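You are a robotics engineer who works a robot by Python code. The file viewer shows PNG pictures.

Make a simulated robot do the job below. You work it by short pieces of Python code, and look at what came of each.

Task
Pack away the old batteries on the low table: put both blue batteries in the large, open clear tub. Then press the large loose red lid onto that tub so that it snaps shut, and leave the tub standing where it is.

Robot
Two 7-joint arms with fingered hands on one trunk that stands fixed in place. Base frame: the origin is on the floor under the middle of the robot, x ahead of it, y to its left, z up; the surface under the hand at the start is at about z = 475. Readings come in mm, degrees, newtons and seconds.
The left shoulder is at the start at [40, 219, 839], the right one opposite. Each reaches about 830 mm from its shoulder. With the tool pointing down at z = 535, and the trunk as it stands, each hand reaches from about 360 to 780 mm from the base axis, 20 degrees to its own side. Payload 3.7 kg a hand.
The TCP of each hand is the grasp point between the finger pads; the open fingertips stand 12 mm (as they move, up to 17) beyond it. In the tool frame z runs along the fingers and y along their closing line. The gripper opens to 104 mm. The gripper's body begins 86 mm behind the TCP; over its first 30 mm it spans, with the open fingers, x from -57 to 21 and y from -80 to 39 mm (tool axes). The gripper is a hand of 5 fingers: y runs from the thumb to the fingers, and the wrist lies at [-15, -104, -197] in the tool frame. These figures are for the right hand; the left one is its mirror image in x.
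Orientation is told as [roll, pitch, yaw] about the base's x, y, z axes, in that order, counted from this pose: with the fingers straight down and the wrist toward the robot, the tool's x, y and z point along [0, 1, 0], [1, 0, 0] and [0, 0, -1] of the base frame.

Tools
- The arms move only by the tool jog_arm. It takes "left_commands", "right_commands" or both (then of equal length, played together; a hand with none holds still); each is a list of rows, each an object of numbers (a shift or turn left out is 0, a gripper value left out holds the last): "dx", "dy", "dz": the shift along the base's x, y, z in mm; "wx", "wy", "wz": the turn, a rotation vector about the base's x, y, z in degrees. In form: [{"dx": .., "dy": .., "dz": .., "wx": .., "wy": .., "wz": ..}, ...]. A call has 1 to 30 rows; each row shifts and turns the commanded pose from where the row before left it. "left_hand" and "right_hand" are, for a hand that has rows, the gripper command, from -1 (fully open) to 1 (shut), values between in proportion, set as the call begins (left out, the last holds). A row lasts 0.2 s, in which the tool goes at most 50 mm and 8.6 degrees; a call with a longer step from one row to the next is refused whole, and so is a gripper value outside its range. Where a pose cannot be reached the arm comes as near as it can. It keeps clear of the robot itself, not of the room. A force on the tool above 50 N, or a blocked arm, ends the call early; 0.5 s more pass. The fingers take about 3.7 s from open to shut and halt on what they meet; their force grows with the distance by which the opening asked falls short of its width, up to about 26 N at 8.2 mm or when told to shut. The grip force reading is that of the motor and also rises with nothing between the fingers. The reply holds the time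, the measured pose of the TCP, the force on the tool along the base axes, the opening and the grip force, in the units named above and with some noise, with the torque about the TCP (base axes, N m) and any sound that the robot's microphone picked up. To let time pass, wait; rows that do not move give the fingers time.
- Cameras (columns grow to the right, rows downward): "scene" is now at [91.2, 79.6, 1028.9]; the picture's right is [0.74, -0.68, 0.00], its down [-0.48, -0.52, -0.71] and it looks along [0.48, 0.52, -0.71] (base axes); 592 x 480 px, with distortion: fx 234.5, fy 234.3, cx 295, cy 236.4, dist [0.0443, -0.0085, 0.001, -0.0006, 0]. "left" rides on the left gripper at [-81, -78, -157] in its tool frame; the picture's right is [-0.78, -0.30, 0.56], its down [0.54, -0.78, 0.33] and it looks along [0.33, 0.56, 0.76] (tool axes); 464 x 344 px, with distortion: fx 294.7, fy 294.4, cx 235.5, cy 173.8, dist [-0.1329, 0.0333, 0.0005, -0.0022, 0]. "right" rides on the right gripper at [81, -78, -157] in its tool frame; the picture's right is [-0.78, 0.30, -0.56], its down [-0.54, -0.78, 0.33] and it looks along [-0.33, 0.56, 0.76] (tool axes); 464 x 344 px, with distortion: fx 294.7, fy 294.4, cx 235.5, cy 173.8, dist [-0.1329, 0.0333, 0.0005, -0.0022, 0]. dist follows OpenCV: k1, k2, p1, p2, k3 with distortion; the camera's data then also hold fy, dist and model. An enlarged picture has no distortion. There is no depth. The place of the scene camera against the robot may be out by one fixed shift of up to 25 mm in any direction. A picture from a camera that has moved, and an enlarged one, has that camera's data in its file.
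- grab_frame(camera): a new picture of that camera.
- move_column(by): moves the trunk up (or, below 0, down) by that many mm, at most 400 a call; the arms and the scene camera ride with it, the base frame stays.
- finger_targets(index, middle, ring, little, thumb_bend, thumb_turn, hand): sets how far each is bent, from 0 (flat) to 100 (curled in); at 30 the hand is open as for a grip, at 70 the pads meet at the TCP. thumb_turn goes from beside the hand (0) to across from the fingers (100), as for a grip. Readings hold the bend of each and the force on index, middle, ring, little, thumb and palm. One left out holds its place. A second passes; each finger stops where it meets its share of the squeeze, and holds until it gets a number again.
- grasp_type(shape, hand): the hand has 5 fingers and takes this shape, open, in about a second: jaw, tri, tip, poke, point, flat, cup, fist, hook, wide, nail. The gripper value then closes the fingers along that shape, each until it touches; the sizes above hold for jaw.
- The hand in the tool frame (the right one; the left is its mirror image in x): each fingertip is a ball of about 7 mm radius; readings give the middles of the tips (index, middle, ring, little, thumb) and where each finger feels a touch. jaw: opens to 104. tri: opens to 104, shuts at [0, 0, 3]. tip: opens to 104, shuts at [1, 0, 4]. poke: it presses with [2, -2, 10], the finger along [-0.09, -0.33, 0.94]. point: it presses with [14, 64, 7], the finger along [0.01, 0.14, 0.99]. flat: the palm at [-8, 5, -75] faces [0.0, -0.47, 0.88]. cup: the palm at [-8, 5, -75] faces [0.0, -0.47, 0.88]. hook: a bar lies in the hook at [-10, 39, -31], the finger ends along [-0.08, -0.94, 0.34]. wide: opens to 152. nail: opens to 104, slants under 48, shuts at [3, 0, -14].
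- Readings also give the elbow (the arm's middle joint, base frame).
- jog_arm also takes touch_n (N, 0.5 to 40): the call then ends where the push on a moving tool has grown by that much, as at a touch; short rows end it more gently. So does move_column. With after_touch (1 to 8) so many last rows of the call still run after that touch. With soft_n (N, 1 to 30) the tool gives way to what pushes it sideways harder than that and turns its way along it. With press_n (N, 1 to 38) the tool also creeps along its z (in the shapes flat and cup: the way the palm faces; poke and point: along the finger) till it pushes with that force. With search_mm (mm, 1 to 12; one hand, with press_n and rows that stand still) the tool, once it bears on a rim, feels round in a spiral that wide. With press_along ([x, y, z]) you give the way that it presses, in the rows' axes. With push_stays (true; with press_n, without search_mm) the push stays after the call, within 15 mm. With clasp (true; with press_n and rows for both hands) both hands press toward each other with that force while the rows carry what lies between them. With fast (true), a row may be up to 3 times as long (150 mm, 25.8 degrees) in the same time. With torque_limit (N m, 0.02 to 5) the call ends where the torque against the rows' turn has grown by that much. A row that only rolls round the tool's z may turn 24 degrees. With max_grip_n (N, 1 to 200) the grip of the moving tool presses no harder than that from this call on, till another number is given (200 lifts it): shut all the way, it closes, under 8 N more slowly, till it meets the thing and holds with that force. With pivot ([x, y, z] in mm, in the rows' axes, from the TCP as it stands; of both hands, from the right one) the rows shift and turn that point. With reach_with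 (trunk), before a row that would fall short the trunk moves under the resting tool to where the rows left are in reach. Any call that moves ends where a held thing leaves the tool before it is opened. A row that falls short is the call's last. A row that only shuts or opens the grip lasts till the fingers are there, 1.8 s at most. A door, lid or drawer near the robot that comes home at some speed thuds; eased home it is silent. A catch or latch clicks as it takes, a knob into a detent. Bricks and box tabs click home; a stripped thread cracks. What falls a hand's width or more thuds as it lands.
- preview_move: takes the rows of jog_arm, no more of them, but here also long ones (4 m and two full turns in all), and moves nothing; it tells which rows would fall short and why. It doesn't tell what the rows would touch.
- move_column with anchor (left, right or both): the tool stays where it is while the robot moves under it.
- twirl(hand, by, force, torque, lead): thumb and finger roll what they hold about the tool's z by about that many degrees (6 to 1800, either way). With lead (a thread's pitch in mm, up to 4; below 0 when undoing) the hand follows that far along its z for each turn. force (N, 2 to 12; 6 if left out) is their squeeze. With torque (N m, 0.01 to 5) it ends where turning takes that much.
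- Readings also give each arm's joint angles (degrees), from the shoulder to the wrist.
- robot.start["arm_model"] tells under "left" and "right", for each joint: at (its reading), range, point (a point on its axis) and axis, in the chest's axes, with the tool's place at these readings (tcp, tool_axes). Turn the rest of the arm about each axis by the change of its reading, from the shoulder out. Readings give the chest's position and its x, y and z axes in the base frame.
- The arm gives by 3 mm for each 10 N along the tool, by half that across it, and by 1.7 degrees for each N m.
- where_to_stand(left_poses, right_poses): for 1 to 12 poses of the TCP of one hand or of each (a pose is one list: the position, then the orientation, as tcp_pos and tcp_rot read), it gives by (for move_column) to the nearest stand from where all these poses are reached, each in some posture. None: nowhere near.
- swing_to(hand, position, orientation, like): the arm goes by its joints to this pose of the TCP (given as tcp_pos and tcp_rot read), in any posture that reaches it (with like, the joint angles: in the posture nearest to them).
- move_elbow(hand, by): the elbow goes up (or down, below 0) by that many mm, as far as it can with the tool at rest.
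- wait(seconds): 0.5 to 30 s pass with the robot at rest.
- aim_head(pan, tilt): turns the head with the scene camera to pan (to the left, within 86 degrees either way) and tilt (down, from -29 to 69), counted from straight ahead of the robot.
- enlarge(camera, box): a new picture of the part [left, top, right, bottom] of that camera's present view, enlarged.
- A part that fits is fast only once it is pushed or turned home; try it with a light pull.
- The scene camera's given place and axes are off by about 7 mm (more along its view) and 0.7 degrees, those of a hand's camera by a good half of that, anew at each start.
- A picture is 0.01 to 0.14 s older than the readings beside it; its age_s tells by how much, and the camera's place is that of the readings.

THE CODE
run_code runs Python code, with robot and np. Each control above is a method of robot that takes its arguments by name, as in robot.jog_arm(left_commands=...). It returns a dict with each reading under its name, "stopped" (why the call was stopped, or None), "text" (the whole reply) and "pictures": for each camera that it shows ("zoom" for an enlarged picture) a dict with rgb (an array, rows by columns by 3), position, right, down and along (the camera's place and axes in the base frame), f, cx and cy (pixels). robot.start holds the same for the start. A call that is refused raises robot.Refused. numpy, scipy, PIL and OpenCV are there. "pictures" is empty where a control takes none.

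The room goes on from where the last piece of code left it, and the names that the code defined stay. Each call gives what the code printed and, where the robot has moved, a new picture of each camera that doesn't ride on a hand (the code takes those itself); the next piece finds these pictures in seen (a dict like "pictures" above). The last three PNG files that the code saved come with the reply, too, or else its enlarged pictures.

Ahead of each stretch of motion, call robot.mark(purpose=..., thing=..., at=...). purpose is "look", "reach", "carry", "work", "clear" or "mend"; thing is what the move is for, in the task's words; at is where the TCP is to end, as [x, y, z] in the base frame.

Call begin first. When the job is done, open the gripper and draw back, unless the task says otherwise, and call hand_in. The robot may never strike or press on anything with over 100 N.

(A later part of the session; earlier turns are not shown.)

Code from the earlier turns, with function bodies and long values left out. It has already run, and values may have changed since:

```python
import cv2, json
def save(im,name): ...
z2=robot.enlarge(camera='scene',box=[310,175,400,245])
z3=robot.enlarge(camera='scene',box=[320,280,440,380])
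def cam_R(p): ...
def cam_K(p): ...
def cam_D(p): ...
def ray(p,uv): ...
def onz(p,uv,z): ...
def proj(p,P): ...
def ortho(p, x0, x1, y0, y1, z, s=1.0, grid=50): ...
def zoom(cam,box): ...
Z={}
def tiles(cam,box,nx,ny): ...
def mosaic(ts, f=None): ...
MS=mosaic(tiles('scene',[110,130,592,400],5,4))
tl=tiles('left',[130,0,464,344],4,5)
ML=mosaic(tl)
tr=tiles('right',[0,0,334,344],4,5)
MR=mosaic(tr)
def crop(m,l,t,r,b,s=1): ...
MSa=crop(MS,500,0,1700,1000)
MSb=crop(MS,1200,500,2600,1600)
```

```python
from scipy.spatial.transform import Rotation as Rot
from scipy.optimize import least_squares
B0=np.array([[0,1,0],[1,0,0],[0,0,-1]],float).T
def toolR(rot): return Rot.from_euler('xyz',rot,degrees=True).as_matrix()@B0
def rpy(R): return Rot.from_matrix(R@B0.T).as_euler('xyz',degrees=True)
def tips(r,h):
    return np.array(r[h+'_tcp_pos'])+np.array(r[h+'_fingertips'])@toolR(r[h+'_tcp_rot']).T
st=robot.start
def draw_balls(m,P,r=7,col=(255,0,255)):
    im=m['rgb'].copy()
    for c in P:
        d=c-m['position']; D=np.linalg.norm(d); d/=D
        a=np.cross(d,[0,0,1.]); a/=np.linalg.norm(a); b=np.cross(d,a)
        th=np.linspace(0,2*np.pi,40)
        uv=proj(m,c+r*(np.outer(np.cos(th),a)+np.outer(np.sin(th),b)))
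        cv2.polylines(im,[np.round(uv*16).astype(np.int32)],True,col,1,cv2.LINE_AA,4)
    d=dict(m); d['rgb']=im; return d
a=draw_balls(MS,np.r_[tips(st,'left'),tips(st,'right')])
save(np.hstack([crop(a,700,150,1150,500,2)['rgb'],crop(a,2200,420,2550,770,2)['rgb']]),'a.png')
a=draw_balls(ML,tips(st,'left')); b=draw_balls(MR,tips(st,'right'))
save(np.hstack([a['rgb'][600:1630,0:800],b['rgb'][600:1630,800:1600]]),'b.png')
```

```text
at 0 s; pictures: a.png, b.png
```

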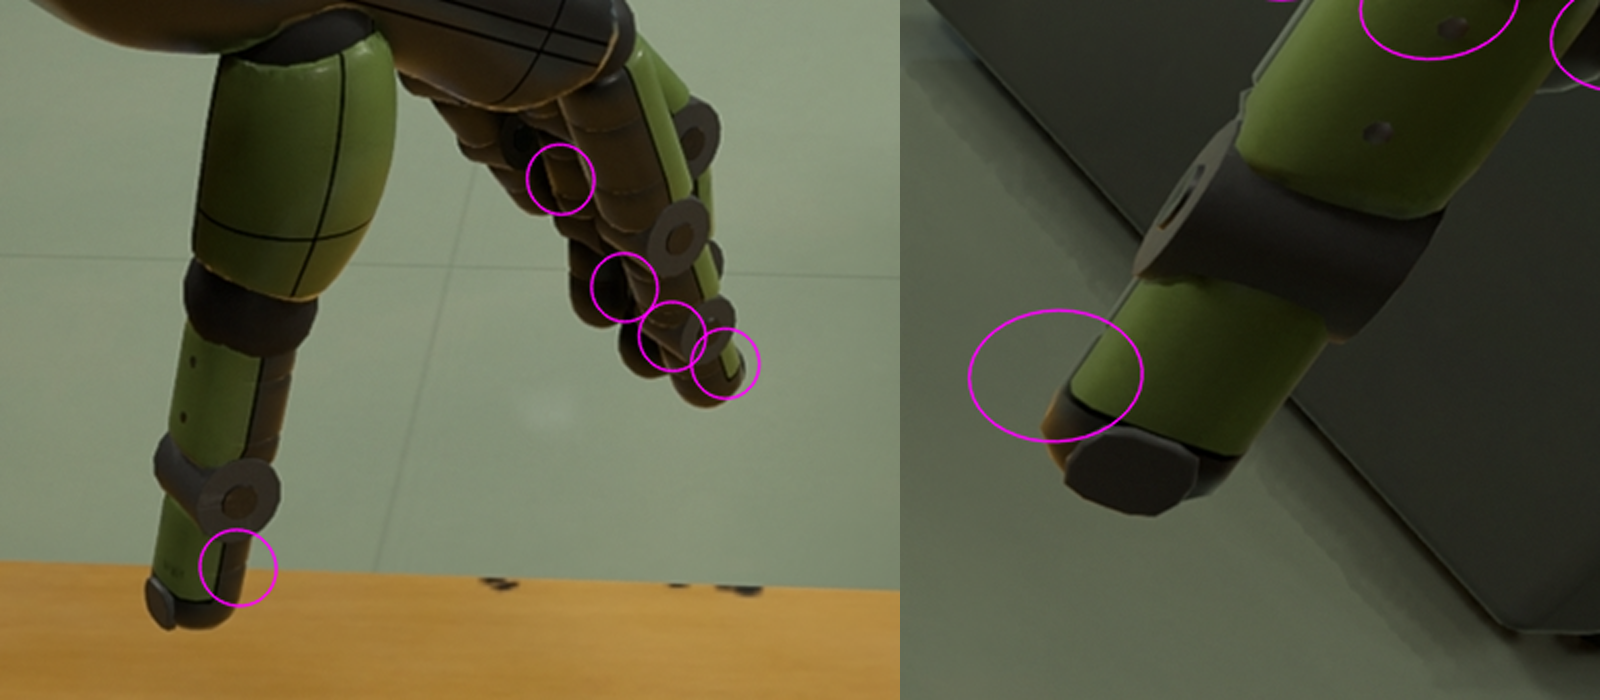

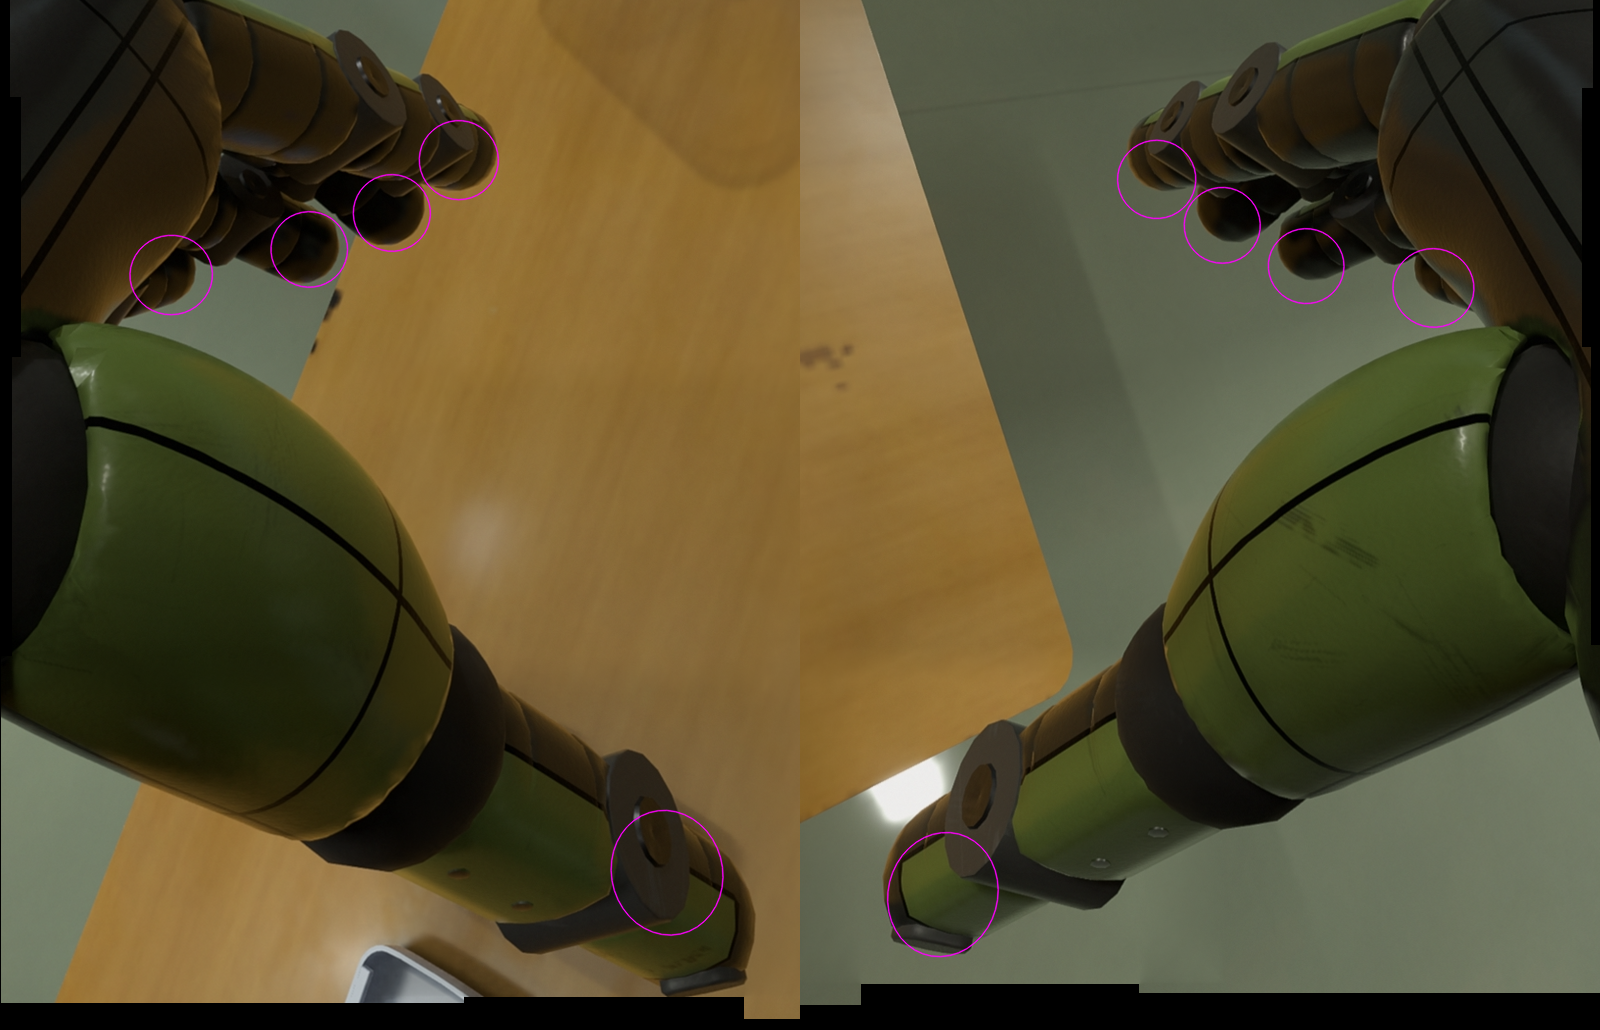

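```python
def blob(m,uv,r=7):
    g=m['rgb'][...,0].astype(float); u,v=uv
    for _ in range(4):
        ui,vi=int(round(u)),int(round(v))
        y0,x0=max(0,vi-r),max(0,ui-r)
        pch=g[y0:vi+r+1,x0:ui+r+1]; w=np.clip(pch.max()-pch-0.45*(pch.max()-pch.min()),0,None)
        Y,X=np.mgrid[y0:y0+pch.shape[0],x0:x0+pch.shape[1]]
        u,v=(w*X).sum()/w.sum(),(w*Y).sum()/w.sum()
    return np.array([u,v])
def corr(m,d):
    # d: shift (camera axes) and rotation vector (deg, camera axes)
    R=cam_R(m); U,_,Vt=np.linalg.svd(R); R=U@Vt
    q=dict(m); q['position']=np.array(m['position'])+np.array(d[:3])@R
    R2=Rot.from_rotvec(d[3:6],degrees=True).as_matrix().T@R
    q['right'],q['down'],q['along']=R2
    return q
sb=lambda u,v:(u+1200,v+500); sa=lambda u,v:(u+500,v)
obs={}
Sst=dict(A=(600,372),B=(644,373),C=(646,393),D=(652,411),E=(645,437),F=(629,439),G=(619,428),H=(589,618),I=(630,697),J=(877,548),K=(801,569),L=(789,643))
Rst=dict(A=(585,792),B=(635,783),C=(636,811),D=(641,834),E=(631,872),F=(613,879),G=(603,866),H=(553,1133),I=(593,1217),J=(847,949),K=(778,996),L=(759,1089))
Lst=dict(A=(1397,65),B=(1410,13),C=(1452,12),E=(1543,16),F=(1545,35),G=(1518,45))
OB=[]
for k,v in Sst.items(): OB.append(('S',k,blob(MS,sb(*v))))
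for k,v in Rst.items(): OB.append(('R',k,blob(MR,v)))
for k,v in Lst.items(): OB.append(('L',k,blob(ML,v,9)))
OB+= [('S','c1',np.array(sa(574,446))),('L','c1',np.array([337,897])),('S','c2',np.array(sa(539,442))),('L','c2',np.array([314,947]))]
# battery ends (axis points)
OB+= [('S','b1n',np.array(sa(408,857))),('S','b1p',np.array(sa(490,877))),('L','b1n',np.array([1107,1367])),('L','b1p',np.array([1186,1234])),
      ('S','b2n',np.array(sb(580,668))),('S','b2p',np.array(sb(553,752))),('R','b2n',np.array([537,1206])),('R','b2p',np.array([500,1331]))]
HF=dict(td=[(655,1432),(978,1397),(819,400),(2342.5,520)],s1=[(458,1473),(1158,1431),(796.5,330.5),(2476,434)],s2=[(522,1504),(1101,1463),(792,358.5),(2439,486)],
        cr=[(400,1197),(1211,1177),(858,269.5),None],pip=[(372,678),(1241,686),(1040,269),None],dip=[(448,711),(1173,717),(1055,316),None],
        idx=[(458,752),(1167,752),(1053.5,336.5),None],mid=[(388,808),(1234,805),(1026,322.5),None],ring=[(302,847),(1315,843),(1001.5,297.5),None])
known=dict(idx=[5.7,58.3,3.1],mid=[-10.9,58.7,4.2],ring=[-28,59.6,0.3])
names=sorted({o[1] for o in OB}); hn=list(HF)
cams0=dict(S=MS,L=ML,R=MR)
def hand_pt(h,q):
    q=np.array(q,float).copy()
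    if h=='left': q[0]*=-1
    return np.array(st[h+'_tcp_pos'])+toolR(st[h+'_tcp_rot'])@q
def unpack(x):
    c=dict(S=corr(MS,x[0:6]),L=corr(ML,x[6:12]),R=corr(MR,x[12:18])); zt=x[18]
    P={n:np.r_[x[19+2*i:21+2*i],zt+(5.25 if n[0]=='b' else 0)] for i,n in enumerate(names)}
    o=19+2*len(names); H={n:x[o+3*i:o+3*i+3] for i,n in enumerate(hn)}
    return c,zt,P,H
def res(x,verbose=False):
    c,zt,P,H=unpack(x); r=[]
    r+=list(x[0:3]/12)+list(x[3:6]/0.5)
    for o in (6,12): r+=list(x[o:o+3]/np.array([2,2,3.5]))+list(x[o+3:o+6]/0.3)
    r.append((zt-475)/5)
    for cam,n,uv in OB:
        e=proj(c[cam],P[n])[0]-uv; r+=list(e/(2 if n[0] in 'bc' else 1.0))
        if verbose: print(cam,n,e.round(1))
    for n in hn:
        for (cam,h),uv in zip((('L','left'),('R','right'),('S','left'),('S','right')),HF[n]):
            if uv is None: continue
            e=proj(c[cam],hand_pt(h,H[n]))[0]-uv; r+=list(e/(2 if (cam,h)==('S','left') else 4))
            if verbose: print(cam,h,n,e.round(1))
        if n in known: r+=list((H[n]-known[n])/1.0)
    return np.array(r)
x0=np.r_[np.zeros(18),475,np.concatenate([onz(MS,[o[2] for o in OB if o[0]=='S' and o[1]==n][0],475)[0,:2] for n in names]),
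   [10,-60,-15],[5,-70,-40],[5,-70,-30],[15,-50,-60],[15,60,-35],[13,60,-10],known['idx'],known['mid'],known['ring']]
sol=least_squares(res,x0); res(sol.x,True)
cov=np.linalg.inv(sol.jac.T@sol.jac); sd=np.sqrt(np.diag(cov))
np.set_printoptions(suppress=True,linewidth=150)
print(sol.cost,sol.x[:19].round(2),sd[:19].round(2))
C,ZT,PT,HH=unpack(sol.x)
for n in names: print(n,PT[n].round(1))
for n in hn: print(n,HH[n].round(1))
print(np.linalg.norm(PT['b1n']-PT['b1p']),np.linalg.norm(PT['b2n']-PT['b2p']))
```

```text
S A [-0.   0.1]
S B [0.  0.1]
S C [0.1 0.1]
S D [0.1 0. ]
S E [-0.  -0.1]
S F [0.1 0.1]
S G [-0.1 -0.2]
S H [-0.1 -0.1]
S I [-0.2 -0.1]
S J [-0.  -0.1]
S K [-0.  0.]
S L [0.3 0.2]
R A [ 0.  -0.2]
R B [-0.1 -0.1]
R C [-0.1 -0. ]
R D [-0.1 -0. ]
R E [ 0.  -0.1]
R F [0. 0.]
R G [ 0.1 -0. ]
R H [0.1 0.1]
R I [0.2 0.1]
R J [0.1 0.1]
R K [-0. -0.]
R L [-0.5 -0.2]
L A [0.1 0. ]
L B [-0. -0.]
L C [-0.  -0.1]
L E [0.1 0.1]
L F [-0.1  0.1]
L G [0.1 0. ]
S c1 [ 0.7 -0.5]
L c1 [0.2 0.5]
S c2 [-0.7  0.1]
L c2 [ 0.  -0.5]
S b1n [-0.2  0.7]
S b1p [-0.7  0.9]
L b1n [-0.3 -0.2]
L b1p [-0.3 -0.4]
S b2n [ 0.1 -1.8]
S b2p [-0.2  0.1]
R b2n [0.5 1.4]
R b2p [ 0.1 -0.1]
L left td [-1.4  0.1]
R right td [0.8 0.5]
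S left td [0.3 0.5]
S right td [-2.2 -0.7]
L left s1 [ 1.2 -0.7]
R right s1 [-0.1  0.5]
S left s1 [-0.2 -0.5]
S right s1 [1.1 0.3]
L left s2 [0.5 0.1]
R right s2 [-0.7 -0.7]
S left s2 [-0.5 -0.8]
S right s2 [0.4 0.8]
L left cr [-1.5  0.3]
R right cr [-1.6 -0.5]
S left cr [-0.1  0.1]
L left pip [1.7 0.3]
R right pip [1.3 0.4]
S left pip [ 0.4 -0.5]
L left dip [0.6 1.3]
R right dip [ 0.2 -0.4]
S left dip [ 0.4 -0.4]
L left idx [-1.  -0.2]
R right idx [-0.5  1. ]
S left idx [0.2 0.6]
L left mid [-0.4 -0.4]
R right mid [-0.4  0.7]
S left mid [0.5 0.5]
L left ring [0.6 0.2]
R right ring [0.5 0.1]
S left ring [0.  0.4]
9.536046490775538 [  4.12  -7.46  15.62  -0.06  -0.08  -0.09  -0.86   1.     7.74   0.07   0.05   0.32  -1.85   2.88   0.88  -0.22   0.03  -0.13 476.74] [1.5  1.92 1.24 0.17 0.14 0.1  0.74 0.76 1.24 0.13 0.17 0.12 0.75 0.79 1.3  0.16 0.13 0.14 2.21]
A [640.8 155.2 476.7]
B [656.  140.4 476.7]
C [645.3 134.2 476.7]
D [637.2 127.2 476.7]
E [620.6 122.4 476.7]
F [614.1 126.6 476.7]
G [616.4 132.8 476.7]
H [515.1  94.9 476.7]
I [495.1  66.4 476.7]
J [640.1  26.  476.7]
K [605.1  43.8 476.7]
L [566.2  32.9 476.7]
b1n [321.4 453.1 482. ]
b1p [343.1 416.8 482. ]
b2n [489.   86.7 482. ]
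b2p [448.3  76.4 482. ]
c1 [615.7 657.  476.7]
c2 [600.3 676.3 476.7]
td [ 10.3 -54.2 -20.2]
s1 [  2.2 -54.1 -44.4]
s2 [  1.6 -57.3 -34.6]
cr [ 20.1 -38.  -68.1]
pip [ 16.6  43.2 -37.3]
dip [ 14.2  52.3 -13. ]
idx [ 5.8 58.5  2.8]
mid [-11.2  58.7   3.9]
ring [-28.1  59.8   0. ]
42.235874988113075 42.00609640527851
at 0 s; pictures: none, as the robot has not moved
```

```python
DS,DL,DR=sol.x[0:6].copy(),sol.x[6:12].copy(),sol.x[12:18].copy()
def rr_sd(P,cx,cy,th,a,b,r):
    c,s=np.cos(np.radians(th)),np.sin(np.radians(th))
    u=(P[:,0]-cx)*c+(P[:,1]-cy)*s; v=-(P[:,0]-cx)*s+(P[:,1]-cy)*c
    qx=np.abs(u)-(a-r); qy=np.abs(v)-(b-r)
    return np.hypot(np.maximum(qx,0),np.maximum(qy,0))+np.minimum(np.maximum(qx,qy),0)-r
def rr_pts(cx,cy,th,a,b,r,z,n=12,m=8):
    out=[]
    cs=[(a-r,b-r),(-(a-r),b-r),(-(a-r),-(b-r)),(a-r,-(b-r))]
    for i,(u,v) in enumerate(cs):
        t=np.linspace(i*np.pi/2,(i+1)*np.pi/2,n)
        arc=np.c_[u+r*np.cos(t),v+r*np.sin(t)]
        u2,v2=cs[(i+1)%4]; nx=np.array([u2+r*np.cos(t[-1]),v2+r*np.sin(t[-1])])
        out+=[arc,np.linspace(arc[-1],nx,m+2)[1:-1]]
    q=np.vstack(out); c,s=np.cos(np.radians(th)),np.sin(np.radians(th))
    return np.c_[cx+q[:,0]*c-q[:,1]*s,cy+q[:,0]*s+q[:,1]*c,np.full(len(q),z)]
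# outer edge of the rim, by eye
rimS=[sa(*p) for p in [(815,530),(822,512),(850,477),(880,440),(900,418),(925,411),(950,415),(1000,429),(1045,443),(1068,459),(1074,477),(1064,497),(1040,538),(1015,580),(1000,599),(975,606),(950,603),(900,587),(850,568),(824,553)]]
rimL=[(478,420),(486,395),(520,348),(560,298),(595,256),(625,237),(655,232),(690,247),(760,282),(830,316),(855,336),(864,362),(852,395),(800,462),(745,528),(715,560),(685,573),(655,574),(625,557),(560,503),(495,451)]
rimR=[(20,16),(100,57),(180,97),(215,118),(235,145),(239,175),(220,215),(170,305),(120,395),(95,425),(60,438),(20,440)]
def rres(x):
    return np.concatenate([rr_sd(onz(C[k],pts,x[6]),*x[:6]) for k,pts in (('S',rimS),('L',rimL),('R',rimR))])
s=least_squares(rres,[685,415,12,80,55,25,550]); print(s.x.round(1),rres(s.x).round(1))
TUB=s.x.copy()
ims=[]
for k in 'SLR':
    im=ortho(C[k],580,800,330,510,TUB[6],3,0)
    q=rr_pts(*TUB); cv2.polylines(im,[np.round(np.c_[(510-q[:,1])*3,(800-q[:,0])*3]*16).astype(np.int32)],True,(0,0,255),1,cv2.LINE_AA,4)
    ims.append(im)
save(np.hstack(ims),'a.png')
save(np.hstack([ortho(C[k],270,520,40,290,ZT+4,3.2,50) for k in 'SR']),'b.png')
```

```text
[685.  414.5  16.4  83.2  56.1  28.7 533.1] [-0.7  1.1  0.6 -0.1 -0.1  0.7 -0.6  1.1  1.3  0.1 -0.2  0.1  0.1 -0.1  0.4  0.4 -0.2  1.   0.5 -0.2  0.2 -0.7 -0.6  0.   0.8  0.4 -0.  -0.1 -0.2
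  0.  -1.1 -0.8 -1.9 -0.7  0.5  1.5  0.8  0.1 -0.3 -0.8 -0.8 -0.1 -1.  -1.5  0.2  0.2 -0.   0.4  0.4  0.5  0.4 -0.1 -0.6]
at 0 s; pictures: a.png, b.png
```

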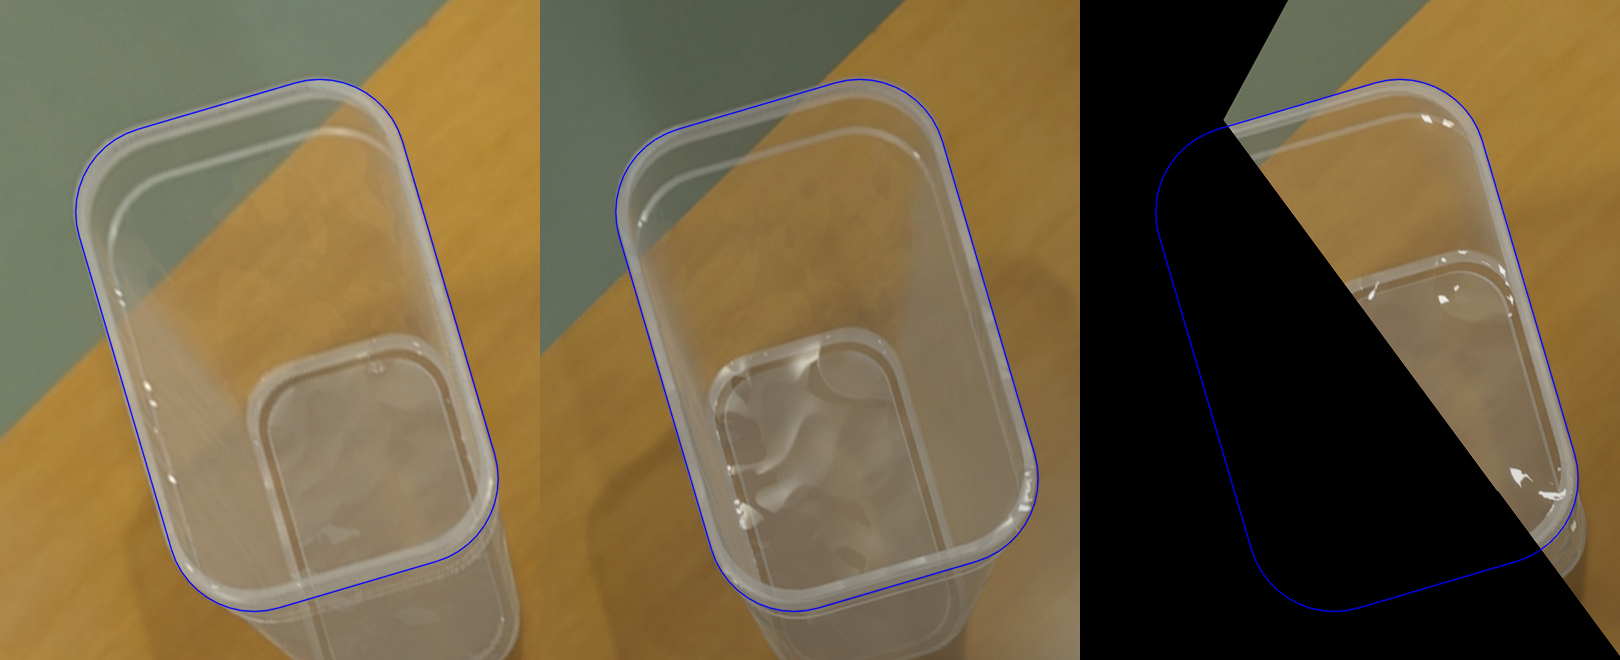

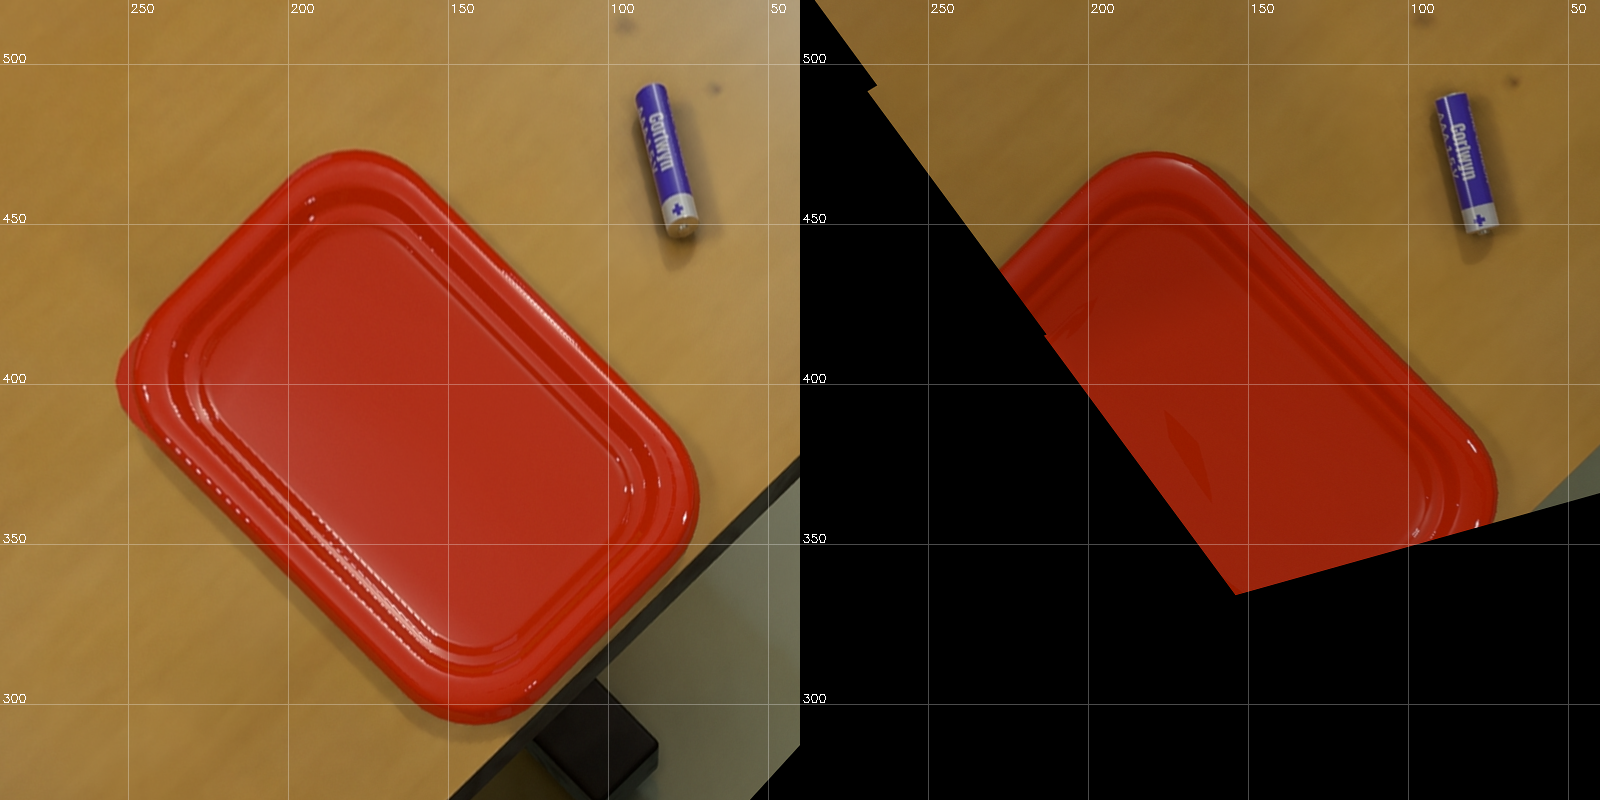

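```python
def redmask(im):
    f=im.astype(float); return ((f[...,0]>2.3*f[...,1])&(f[...,0]>60)).astype(np.uint8)
def lid_contour(m):
    mk=cv2.morphologyEx(redmask(m['rgb']),cv2.MORPH_CLOSE,np.ones((7,7),np.uint8))
    cs,_=cv2.findContours(mk,cv2.RETR_EXTERNAL,cv2.CHAIN_APPROX_NONE)
    return max(cs,key=cv2.contourArea)[:,0,:].astype(float)
cS=lid_contour(MS)
for dz in (0,4,8):
    P=onz(C['S'],cS,ZT+dz)
    s=least_squares(lambda x:rr_sd(P,*x),[383,160,45,86,59,30],loss='soft_l1',f_scale=0.3); print(dz,s.x.round(1),s.cost)
    if dz==4: LID=s.x.copy()
save(np.hstack([ortho(C[k],580,800,330,510,ZT+1,3,50) for k in 'SLR']),'a.png')
zz=[zoom('scene',b) for b in ([335,335,375,370],[365,335,400,372],[328,288,363,320])]
save(np.hstack([z['rgb'] for z in zz]),'b.png')
save(cv2.resize(zoom('scene',[130,240,175,285])['rgb'],None,fx=1.5,fy=1.5),'c.png')
AM=st['arm_model']['left']
def fk(q,chest=np.array([0,1.5,837.7])):
    R=np.eye(3); t=np.zeros(3); pts=[]
    for i in range(7):
        p=np.array(AM['point'][i]); a=np.array(AM['axis'][i]); a=a/np.linalg.norm(a)
        pts.append(R@p+t+chest)
        Ri=Rot.from_rotvec(a*np.radians(q[i]-AM['at'][i])).as_matrix()
        t=R@(p-Ri@p)+t; R=R@Ri
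    return R@np.array(AM['tcp'])+t+chest, R@np.array(AM['tool_axes']).T, np.array(pts)
for e in (2,10,15,20,30,40,50,60):
    q=np.array(AM['at']); q[3]=e; _,_,pp=fk(q); print(e,np.linalg.norm(pp[5]-pp[1]).round(1))
def gripR(yaw,tilt):
    # tilt about the closing line
    return toolR([0,0,yaw])@Rot.from_rotvec([0,tilt,0],degrees=True).as_matrix()
ut=np.array([np.cos(np.radians(TUB[2])),np.sin(np.radians(TUB[2])),0]); vt=np.array([-ut[1],ut[0],0])
for sgn in (-1,1):
  for off in (0,25,45):
    out=[]
    for tilt in (0,5,10,15,20,25,30,35,40):
        R=gripR(TUB[2]+90*sgn,-sgn*tilt); p=np.r_[TUB[:2],538]-off*ut
        w=robot.where_to_stand(left_poses=[list(map(float,np.r_[p,rpy(R)]))])
        out.append((tilt,w.get('by')))
    print(sgn,off,R[:,2].round(2),out)
print(w)
```

```text
0 [385.4 161.1  45.   85.8  59.   29.5] 58.07370820914985
4 [383.4 160.5  45.   85.1  58.6  29.3] 57.52090901185056
8 [381.3 160.   45.   84.5  58.1  29. ] 56.968965364682774
2 610.7
10 611.2
15 610.1
20 607.8
30 599.7
40 587.0
50 569.9
60 548.5
-1 0 [ 0.62  0.18 -0.77] [(0, None), (5, None), (10, None), (15, None), (20, None), (25, None), (30, None), (35, None), (40, None)]
-1 25 [ 0.62  0.18 -0.77] [(0, None), (5, None), (10, None), (15, None), (20, None), (25, None), (30, None), (35, 0.0), (40, 0.0)]
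-1 45 [ 0.62  0.18 -0.77] [(0, None), (5, None), (10, None), (15, None), (20, None), (25, None), (30, 0.0), (35, 0.0), (40, 0.0)]
1 0 [ 0.62  0.18 -0.77] [(0, None), (5, None), (10, None), (15, None), (20, None), (25, None), (30, None), (35, 0.0), (40, 0.0)]
1 25 [ 0.62  0.18 -0.77] [(0, None), (5, None), (10, None), (15, None), (20, None), (25, 0.0), (30, 0.0), (35, 0.0), (40, 0.0)]
1 45 [ 0.62  0.18 -0.77] [(0, None), (5, None), (10, None), (15, None), (20, 0.0), (25, 0.0), (30, 0.0), (35, 0.0), (40, 0.0)]
{'stopped': None, 'text': 'by: 0.0', 'by': 0.0, 'pictures': {}}
at 0 s; pictures: scene, a.png, b.png, c.png
```

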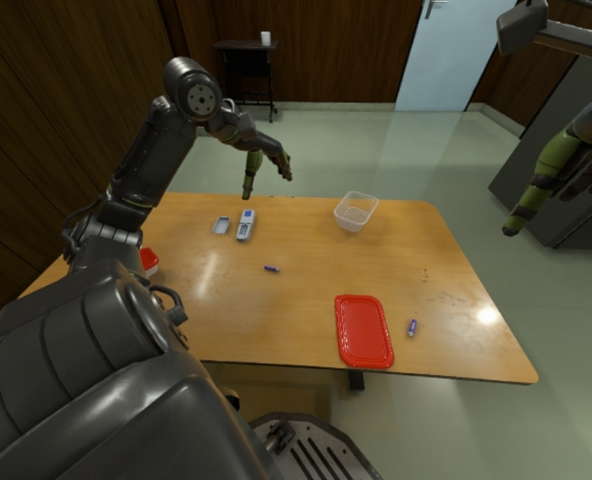

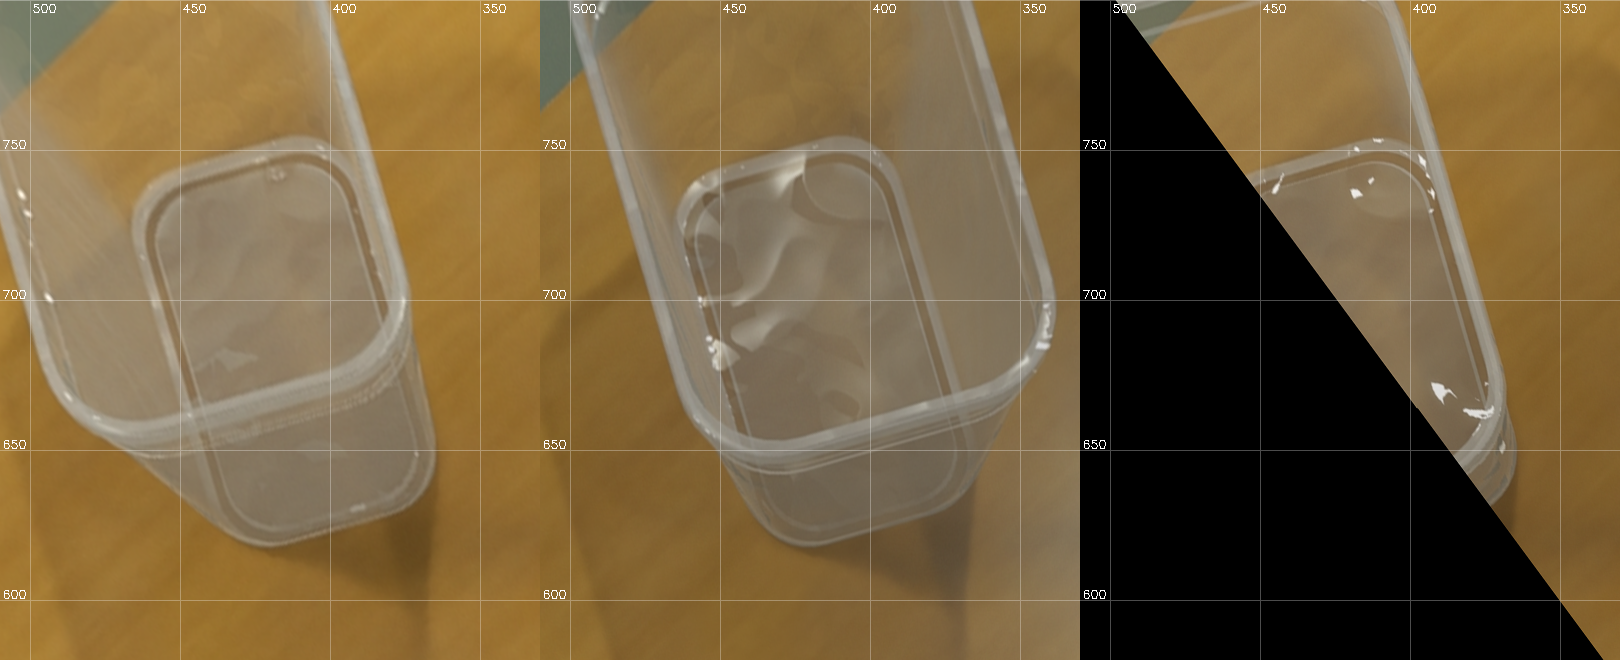

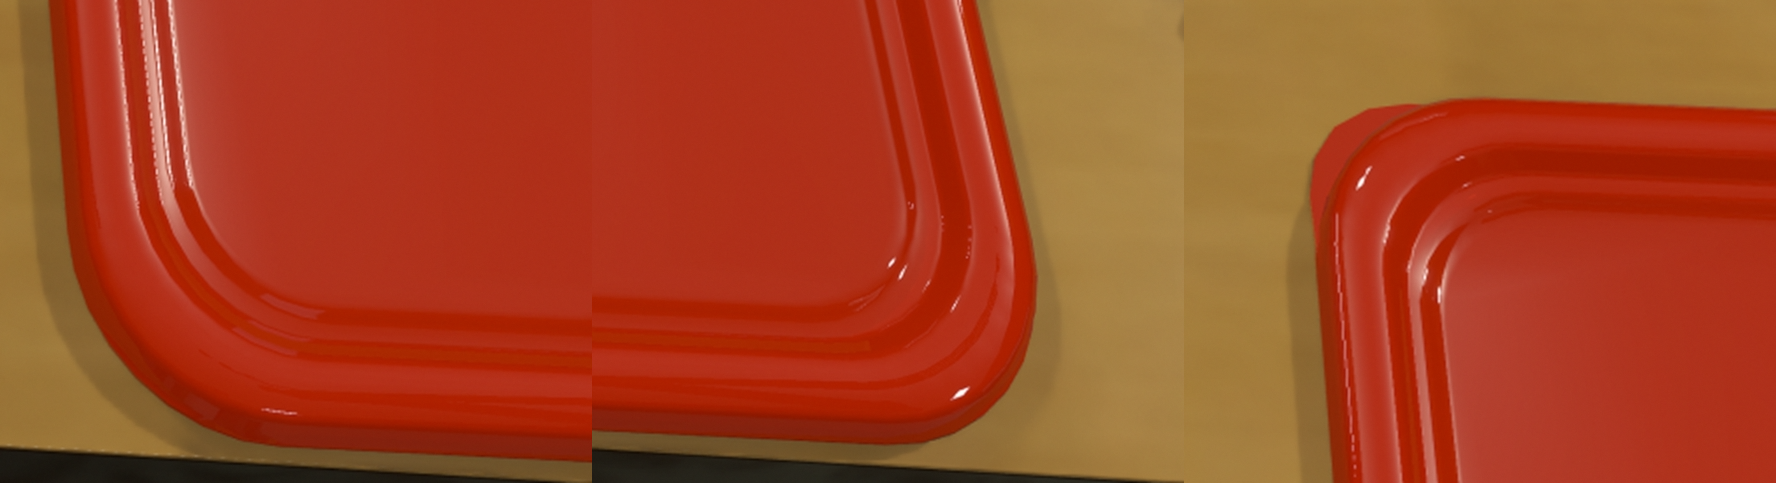

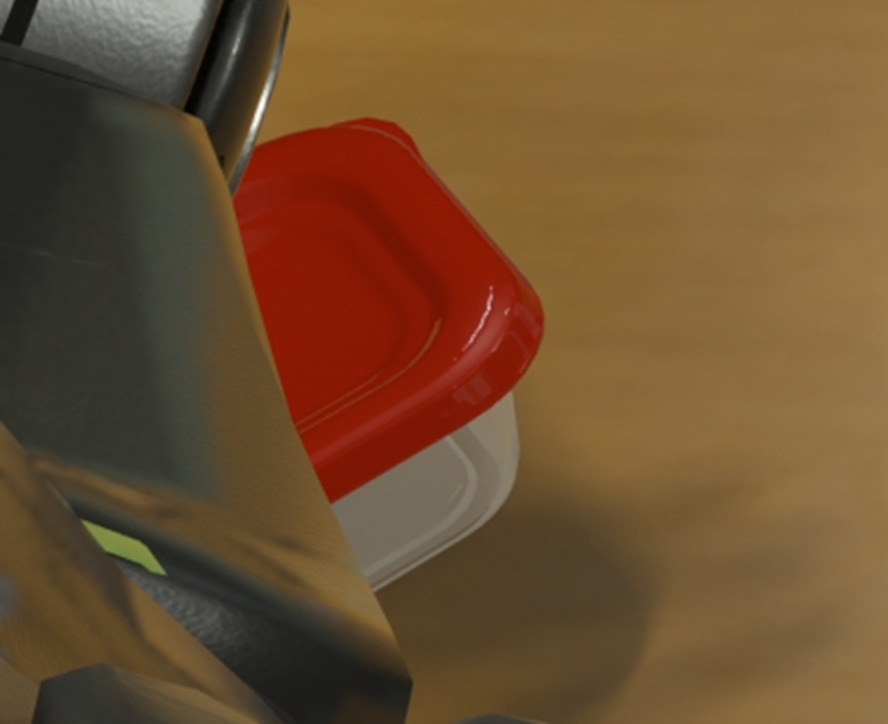

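```python
last=st
CMD=dict(p=np.array(st['left_tcp_pos'],float),R=toolR(st['left_tcp_rot']))
def row(p0,R0,p1,R1):
    d=np.array(p1)-np.array(p0); w=Rot.from_matrix(R1@R0.T).as_rotvec(degrees=True)
    return dict(dx=float(d[0]),dy=float(d[1]),dz=float(d[2]),wx=float(w[0]),wy=float(w[1]),wz=float(w[2]))
def prev(poses):
    rows=[];p,R=CMD['p'],CMD['R']
    for p1,R1 in poses: rows.append(row(p,R,p1,R1)); p,R=np.array(p1,float),R1
    return robot.preview_move(left_commands=rows)
SH=np.array([39.7,218.7,838.8])
def wd(p,R): return np.linalg.norm(p+R@np.array([15,-104,-197])-SH)
for off in (25,45):
    for tilt in (10,15,20,25,30):
        R=gripR(TUB[2]-90,tilt); p=np.r_[TUB[:2],538]-off*ut
        r=prev([(p,R)]); print(off,tilt,wd(p,R).round(0),r['text'])
print(r.keys())
for off in (0,10,20,30):
    p=np.r_[TUB[:2],490]-off*ut; R=toolR([0,0,16]); print(off,wd(p,R).round(),prev([(p,R)])['text'])
```

```text
25 10 648.0 left hand would fall short: row 1 (row 1: the arm is stretched; short by 35.0 mm and 7.0 degrees; no clear posture reaches the last pose from here; it does with the tool turned by [26.0, -14.0, 4.0] degrees about the base axes; with reach_with the robot looks for a place from which the rows are in reach)
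left fingertips at the last pose, as now bent (base frame): [[672.0, 350.0, 535.0], [689.0, 353.0, 537.0], [705.0, 357.0, 544.0], [715.0, 363.0, 565.0], [645.0, 463.0, 537.0]]
25 15 632.0 left hand would fall short: row 1 (row 1: the arm is stretched; short by 20.0 mm and 4.0 degrees; no clear posture reaches the last pose from here; it does with the tool turned by [26.0, -15.0, 6.0] degrees about the base axes; with reach_with the robot looks for a place from which the rows are in reach)
left fingertips at the last pose, as now bent (base frame): [[673.0, 350.0, 534.0], [689.0, 353.0, 538.0], [704.0, 357.0, 546.0], [712.0, 362.0, 568.0], [645.0, 464.0, 537.0]]
25 20 616.0 left hand would fall short: row 1 (row 1: the arm is stretched; short by 4.0 mm and 1.0 degrees; the last pose is in reach with the trunk moved by -50.0 mm; with reach_with the robot looks for a place from which the rows are in reach)
left fingertips at the last pose, as now bent (base frame): [[673.0, 350.0, 534.0], [689.0, 353.0, 539.0], [703.0, 357.0, 548.0], [710.0, 362.0, 571.0], [645.0, 464.0, 537.0]]
25 25 601.0 every row is in reach
left fingertips at the last pose, as now bent (base frame): [[674.0, 350.0, 534.0], [689.0, 353.0, 540.0], [702.0, 356.0, 551.0], [707.0, 361.0, 574.0], [645.0, 464.0, 537.0]]
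25 30 587.0 every row is in reach
left fingertips at the last pose, as now bent (base frame): [[674.0, 350.0, 533.0], [689.0, 353.0, 541.0], [701.0, 356.0, 553.0], [704.0, 360.0, 577.0], [645.0, 464.0, 537.0]]
45 10 628.0 left hand would fall short: row 1 (row 1: the arm is stretched; short by 16.0 mm and 3.0 degrees; no clear posture reaches the last pose from here; it does with the tool turned by [26.0, -14.0, 4.0] degrees about the base axes; with reach_with the robot looks for a place from which the rows are in reach)
left fingertips at the last pose, as now bent (base frame): [[653.0, 344.0, 535.0], [670.0, 348.0, 537.0], [685.0, 351.0, 544.0], [696.0, 358.0, 565.0], [626.0, 458.0, 537.0]]
45 15 612.0 every row is in reach
left fingertips at the last pose, as now bent (base frame): [[654.0, 344.0, 534.0], [670.0, 348.0, 538.0], [685.0, 351.0, 546.0], [693.0, 357.0, 568.0], [626.0, 458.0, 537.0]]
45 20 597.0 every row is in reach
left fingertips at the last pose, as now bent (base frame): [[654.0, 344.0, 534.0], [670.0, 348.0, 539.0], [684.0, 351.0, 548.0], [691.0, 356.0, 571.0], [626.0, 458.0, 537.0]]
45 25 582.0 every row is in reach
left fingertips at the last pose, as now bent (base frame): [[654.0, 344.0, 534.0], [670.0, 348.0, 540.0], [683.0, 351.0, 551.0], [688.0, 355.0, 574.0], [626.0, 458.0, 537.0]]
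45 30 568.0 every row is in reach
left fingertips at the last pose, as now bent (base frame): [[655.0, 344.0, 533.0], [670.0, 348.0, 541.0], [682.0, 350.0, 553.0], [685.0, 354.0, 577.0], [626.0, 458.0, 537.0]]
dict_keys(['stopped', 'text', 'every row is in reach', 'left fingertips at the last pose, as now bent (base frame)', 'pictures'])
0 591.0 every row is in reach
left fingertips at the last pose, as now bent (base frame): [[743.0, 424.0, 488.0], [739.0, 441.0, 487.0], [735.0, 457.0, 491.0], [728.0, 471.0, 510.0], [628.0, 398.0, 489.0]]
10 581.0 every row is in reach
left fingertips at the last pose, as now bent (base frame): [[733.0, 421.0, 488.0], [729.0, 438.0, 487.0], [726.0, 455.0, 491.0], [719.0, 468.0, 510.0], [619.0, 395.0, 489.0]]
20 571.0 every row is in reach
left fingertips at the last pose, as now bent (base frame): [[723.0, 418.0, 488.0], [720.0, 435.0, 487.0], [716.0, 452.0, 491.0], [709.0, 465.0, 510.0], [609.0, 392.0, 489.0]]
30 562.0 every row is in reach
left fingertips at the last pose, as now bent (base frame): [[714.0, 416.0, 488.0], [710.0, 432.0, 487.0], [706.0, 449.0, 491.0], [699.0, 462.0, 510.0], [600.0, 389.0, 489.0]]
at 0 s; pictures: scene
```

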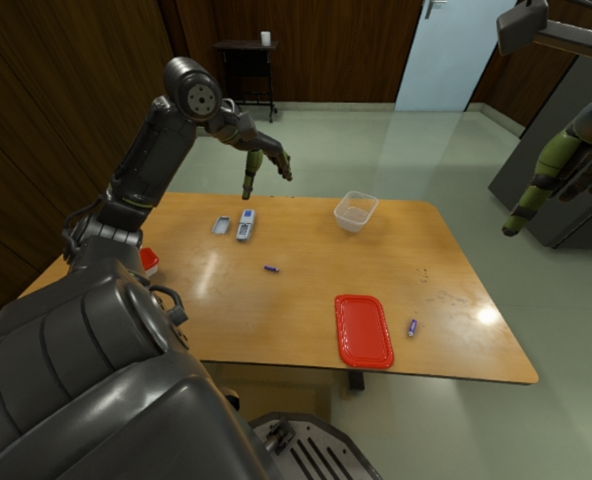

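```python
from scipy.interpolate import PchipInterpolator
from scipy.spatial.transform import Slerp
def plan(way,step=35,ang=7,nmin=1,start=None,ease=(True,True)):
    p0,R0=(CMD['p'],CMD['R']) if start is None else start
    Ps=np.array([p0]+[np.array(w[0],float) for w in way]); Rs=[R0]+[w[1] for w in way]
    seg=[max(np.linalg.norm(Ps[i+1]-Ps[i])/step,np.degrees(Rot.from_matrix(Rs[i+1]@Rs[i].T).magnitude())/ang,1e-3) for i in range(len(way))]
    s=np.r_[0,np.cumsum(seg)]
    f=PchipInterpolator(s,Ps); sl=Slerp(s,Rot.from_matrix(np.array(Rs)))
    n=max(nmin,int(np.ceil(s[-1]+(0.9*ease[0]+0.9*ease[1] if s[-1]>1 else 0))))
    v=np.ones(n)
    if n>=3:
        k=np.arange(n)
        if ease[0]: v=np.minimum(v,(k+1)/2.8)
        if ease[1]: v=np.minimum(v,(n-k)/2.8)
    u=np.minimum(np.cumsum(v)/v.sum()*s[-1],s[-1])
    poses=[(f(x),sl(x).as_matrix()) for x in u]
    rows=[];p,R=p0,R0
    for p1,R1 in poses: rows.append(row(p,R,p1,R1)); p,R=p1,R1
    return rows,poses
def show(r,keys=('tcp_pos','tcp_rot','contact_force','torque','finger_gap','gripper_force','bend','finger forces','fingertips','joint angles','elbow')):
    print('t',r.get('t'),'stopped:',r['stopped'])
    for l in r['text'].split('\n'):
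        if l.startswith('right_') or l.startswith('t:') or l.startswith('chest axes') or l.startswith('head') or l.startswith('trunk'): continue
        print('  ',l)
def sync(r):
    CMD['p']=np.array(r['left_tcp_pos'],float); CMD['R']=toolR(r['left_tcp_rot'])
def go(way,step=35,ang=7,nmin=1,ease=(True,True),quiet=False,**kw):
    global last
    rows,poses=plan(way,step,ang,nmin,ease=ease)
    r=robot.jog_arm(left_commands=rows,**kw); last=r
    if r['stopped'] or 'press_n' in kw: sync(r)
    else: CMD['p'],CMD['R']=poses[-1]
    if not quiet: show(r)
    return r
gv=lambda mm,full=104: float(1-2*mm/full)
B1=(PT['b1n']+PT['b1p'])/2; d=PT['b1p']-PT['b1n']; Y1=np.degrees(np.arctan2(d[1],d[0]))+90
B2=(PT['b2n']+PT['b2p'])/2; d=PT['b2n']-PT['b2p']; Y2=np.degrees(np.arctan2(d[1],d[0]))-90
print(B1,Y1,B2,Y2)
R1=toolR([0,0,Y1]); g1=np.r_[B1[:2],ZT]+R1@np.array([3,0,0])
way=[(g1+[0,0,45],R1)]
print(robot.preview_move(left_commands=plan(way+[(g1-[0,0,6],R1)],nmin=12)[0])['text'])
robot.mark(purpose='reach',thing='first blue battery',at=[float(v) for v in g1])
r=robot.grasp_type(shape='nail',hand='left'); show(r)
r=go(way,nmin=12,left_hand=gv(23))
```

```text
[332.25807288 434.94249415 481.99369004] 30.85781534255888 [468.66853466  81.57375927 481.99369004] -75.81148465902778
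every row is in reach
left fingertips at the last pose, as now bent (base frame): [[384.0, 462.0, 469.0], [376.0, 477.0, 468.0], [368.0, 492.0, 472.0], [358.0, 503.0, 491.0], [280.0, 407.0, 470.0]]
t 0.9 stopped: None
   left_tcp_pos: [366.7, 463.5, 729.0]
   left_tcp_rot: [-0.1, 0.0, 0.0]
   left_contact_force: [0.1, 0.1, 1.0]
   left_torque: [-0.01, 0.01, 0.02]
   left_finger_gap: 103.3
   left_gripper_force: 0.0
   left_shape: nail
   left_bend: [31.0, 90.0, 92.0, 92.0, 30.0, 97.0]
   left_finger forces: [0.0, 0.0, 0.0, 0.0, 0.0, 0.0]
   left_fingertips: [[-1.0, 58.0, 4.0], [8.4, -3.9, -42.0], [25.1, -8.8, -49.8], [37.4, -9.7, -56.6], [0.0, -58.6, 1.7]]
   left_joint angles: [0.7, 66.0, 39.4, 117.4, 73.1, -99.2, 11.1]
   left_elbow: [55.9, 513.4, 721.6]
   chest position: [0.1, 1.5, 837.7]
t 4.5 stopped: None
   left_tcp_pos: [331.3, 434.9, 523.0]
   left_tcp_rot: [0.0, 0.1, 30.9]
   left_contact_force: [0.9, -0.4, -0.8]
   left_torque: [-0.01, 0.0, 0.02]
   left_finger_gap: 23.7
   left_gripper_force: 0.1
   left_shape: nail
   left_bend: [72.0, 93.0, 95.0, 96.0, 50.0, 100.0]
   left_finger forces: [0.0, 0.0, 0.1, 0.0, 0.0, 0.0]
   left_fingertips: [[-3.3, 19.6, -14.1], [9.4, -3.2, -46.9], [25.0, -7.0, -54.9], [36.7, -7.9, -61.8], [-2.4, -18.4, -14.6]]
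   left_joint angles: [-20.3, 35.5, 27.9, 131.8, 25.3, -87.4, 32.6]
   left_elbow: [-29.6, 411.9, 596.0]
   left joints allow a turn about the tool's z of: [230.0, -40.0]
   chest position: [-0.2, 1.1, 837.7]
at 4 s; pictures: scene
```

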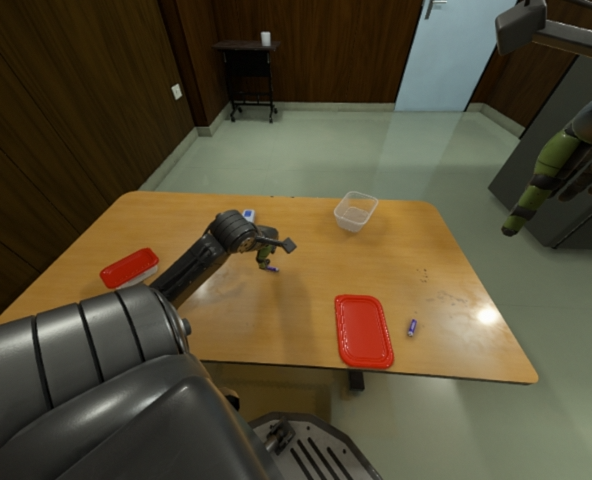

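```python
def lcam(box=None):
    p=robot.grab_frame(camera='left')['pictures']['left'] if box is None else zoom('left',box)
    return p
def zoom_at(cam,P,half,D):
    p=corr(robot.grab_frame(camera=cam)['pictures'][cam],D); u,v=proj(p,P)[0]
    W,H=(592,480) if cam=='scene' else (464,344)
    hv=half*H/W
    u=np.clip(u,half,W-half); v=np.clip(v,hv,H-hv)
    return zoom(cam,[u-half,v-hv,u+half,v+hv])
def polyline(im,m,P,col=(0,255,0),closed=True):
    cv2.polylines(im,[np.round(proj(m,P)*16).astype(np.int32)],closed,col,1,cv2.LINE_AA,4)
def up(m,s=2): return crop(m,0,0,m['rgb'].shape[1],m['rgb'].shape[0],s)
raw1=zoom_at('left',B1,70,DL); rd1=last
z=up(corr(raw1,DL)); z=draw_balls(z,tips(last,'left')[[0,4]])
polyline(z['rgb'],z,[PT['b1n'],PT['b1p']]); save(z['rgb'],'a.png')
save(up(lcam())['rgb'],'b.png')
raw1s=zoom_at('scene',B1+[0,0,60],50,DS)
z=up(corr(raw1s,DS)); z=draw_balls(z,tips(last,'left')[[0,4]]); save(z['rgb'],'c.png')
print(tips(last,'left')[[0,4]].mean(0))
```

```text
[333.29992136 432.77550118 537.34893095]
at 4 s; pictures: a.png, b.png, c.png
```

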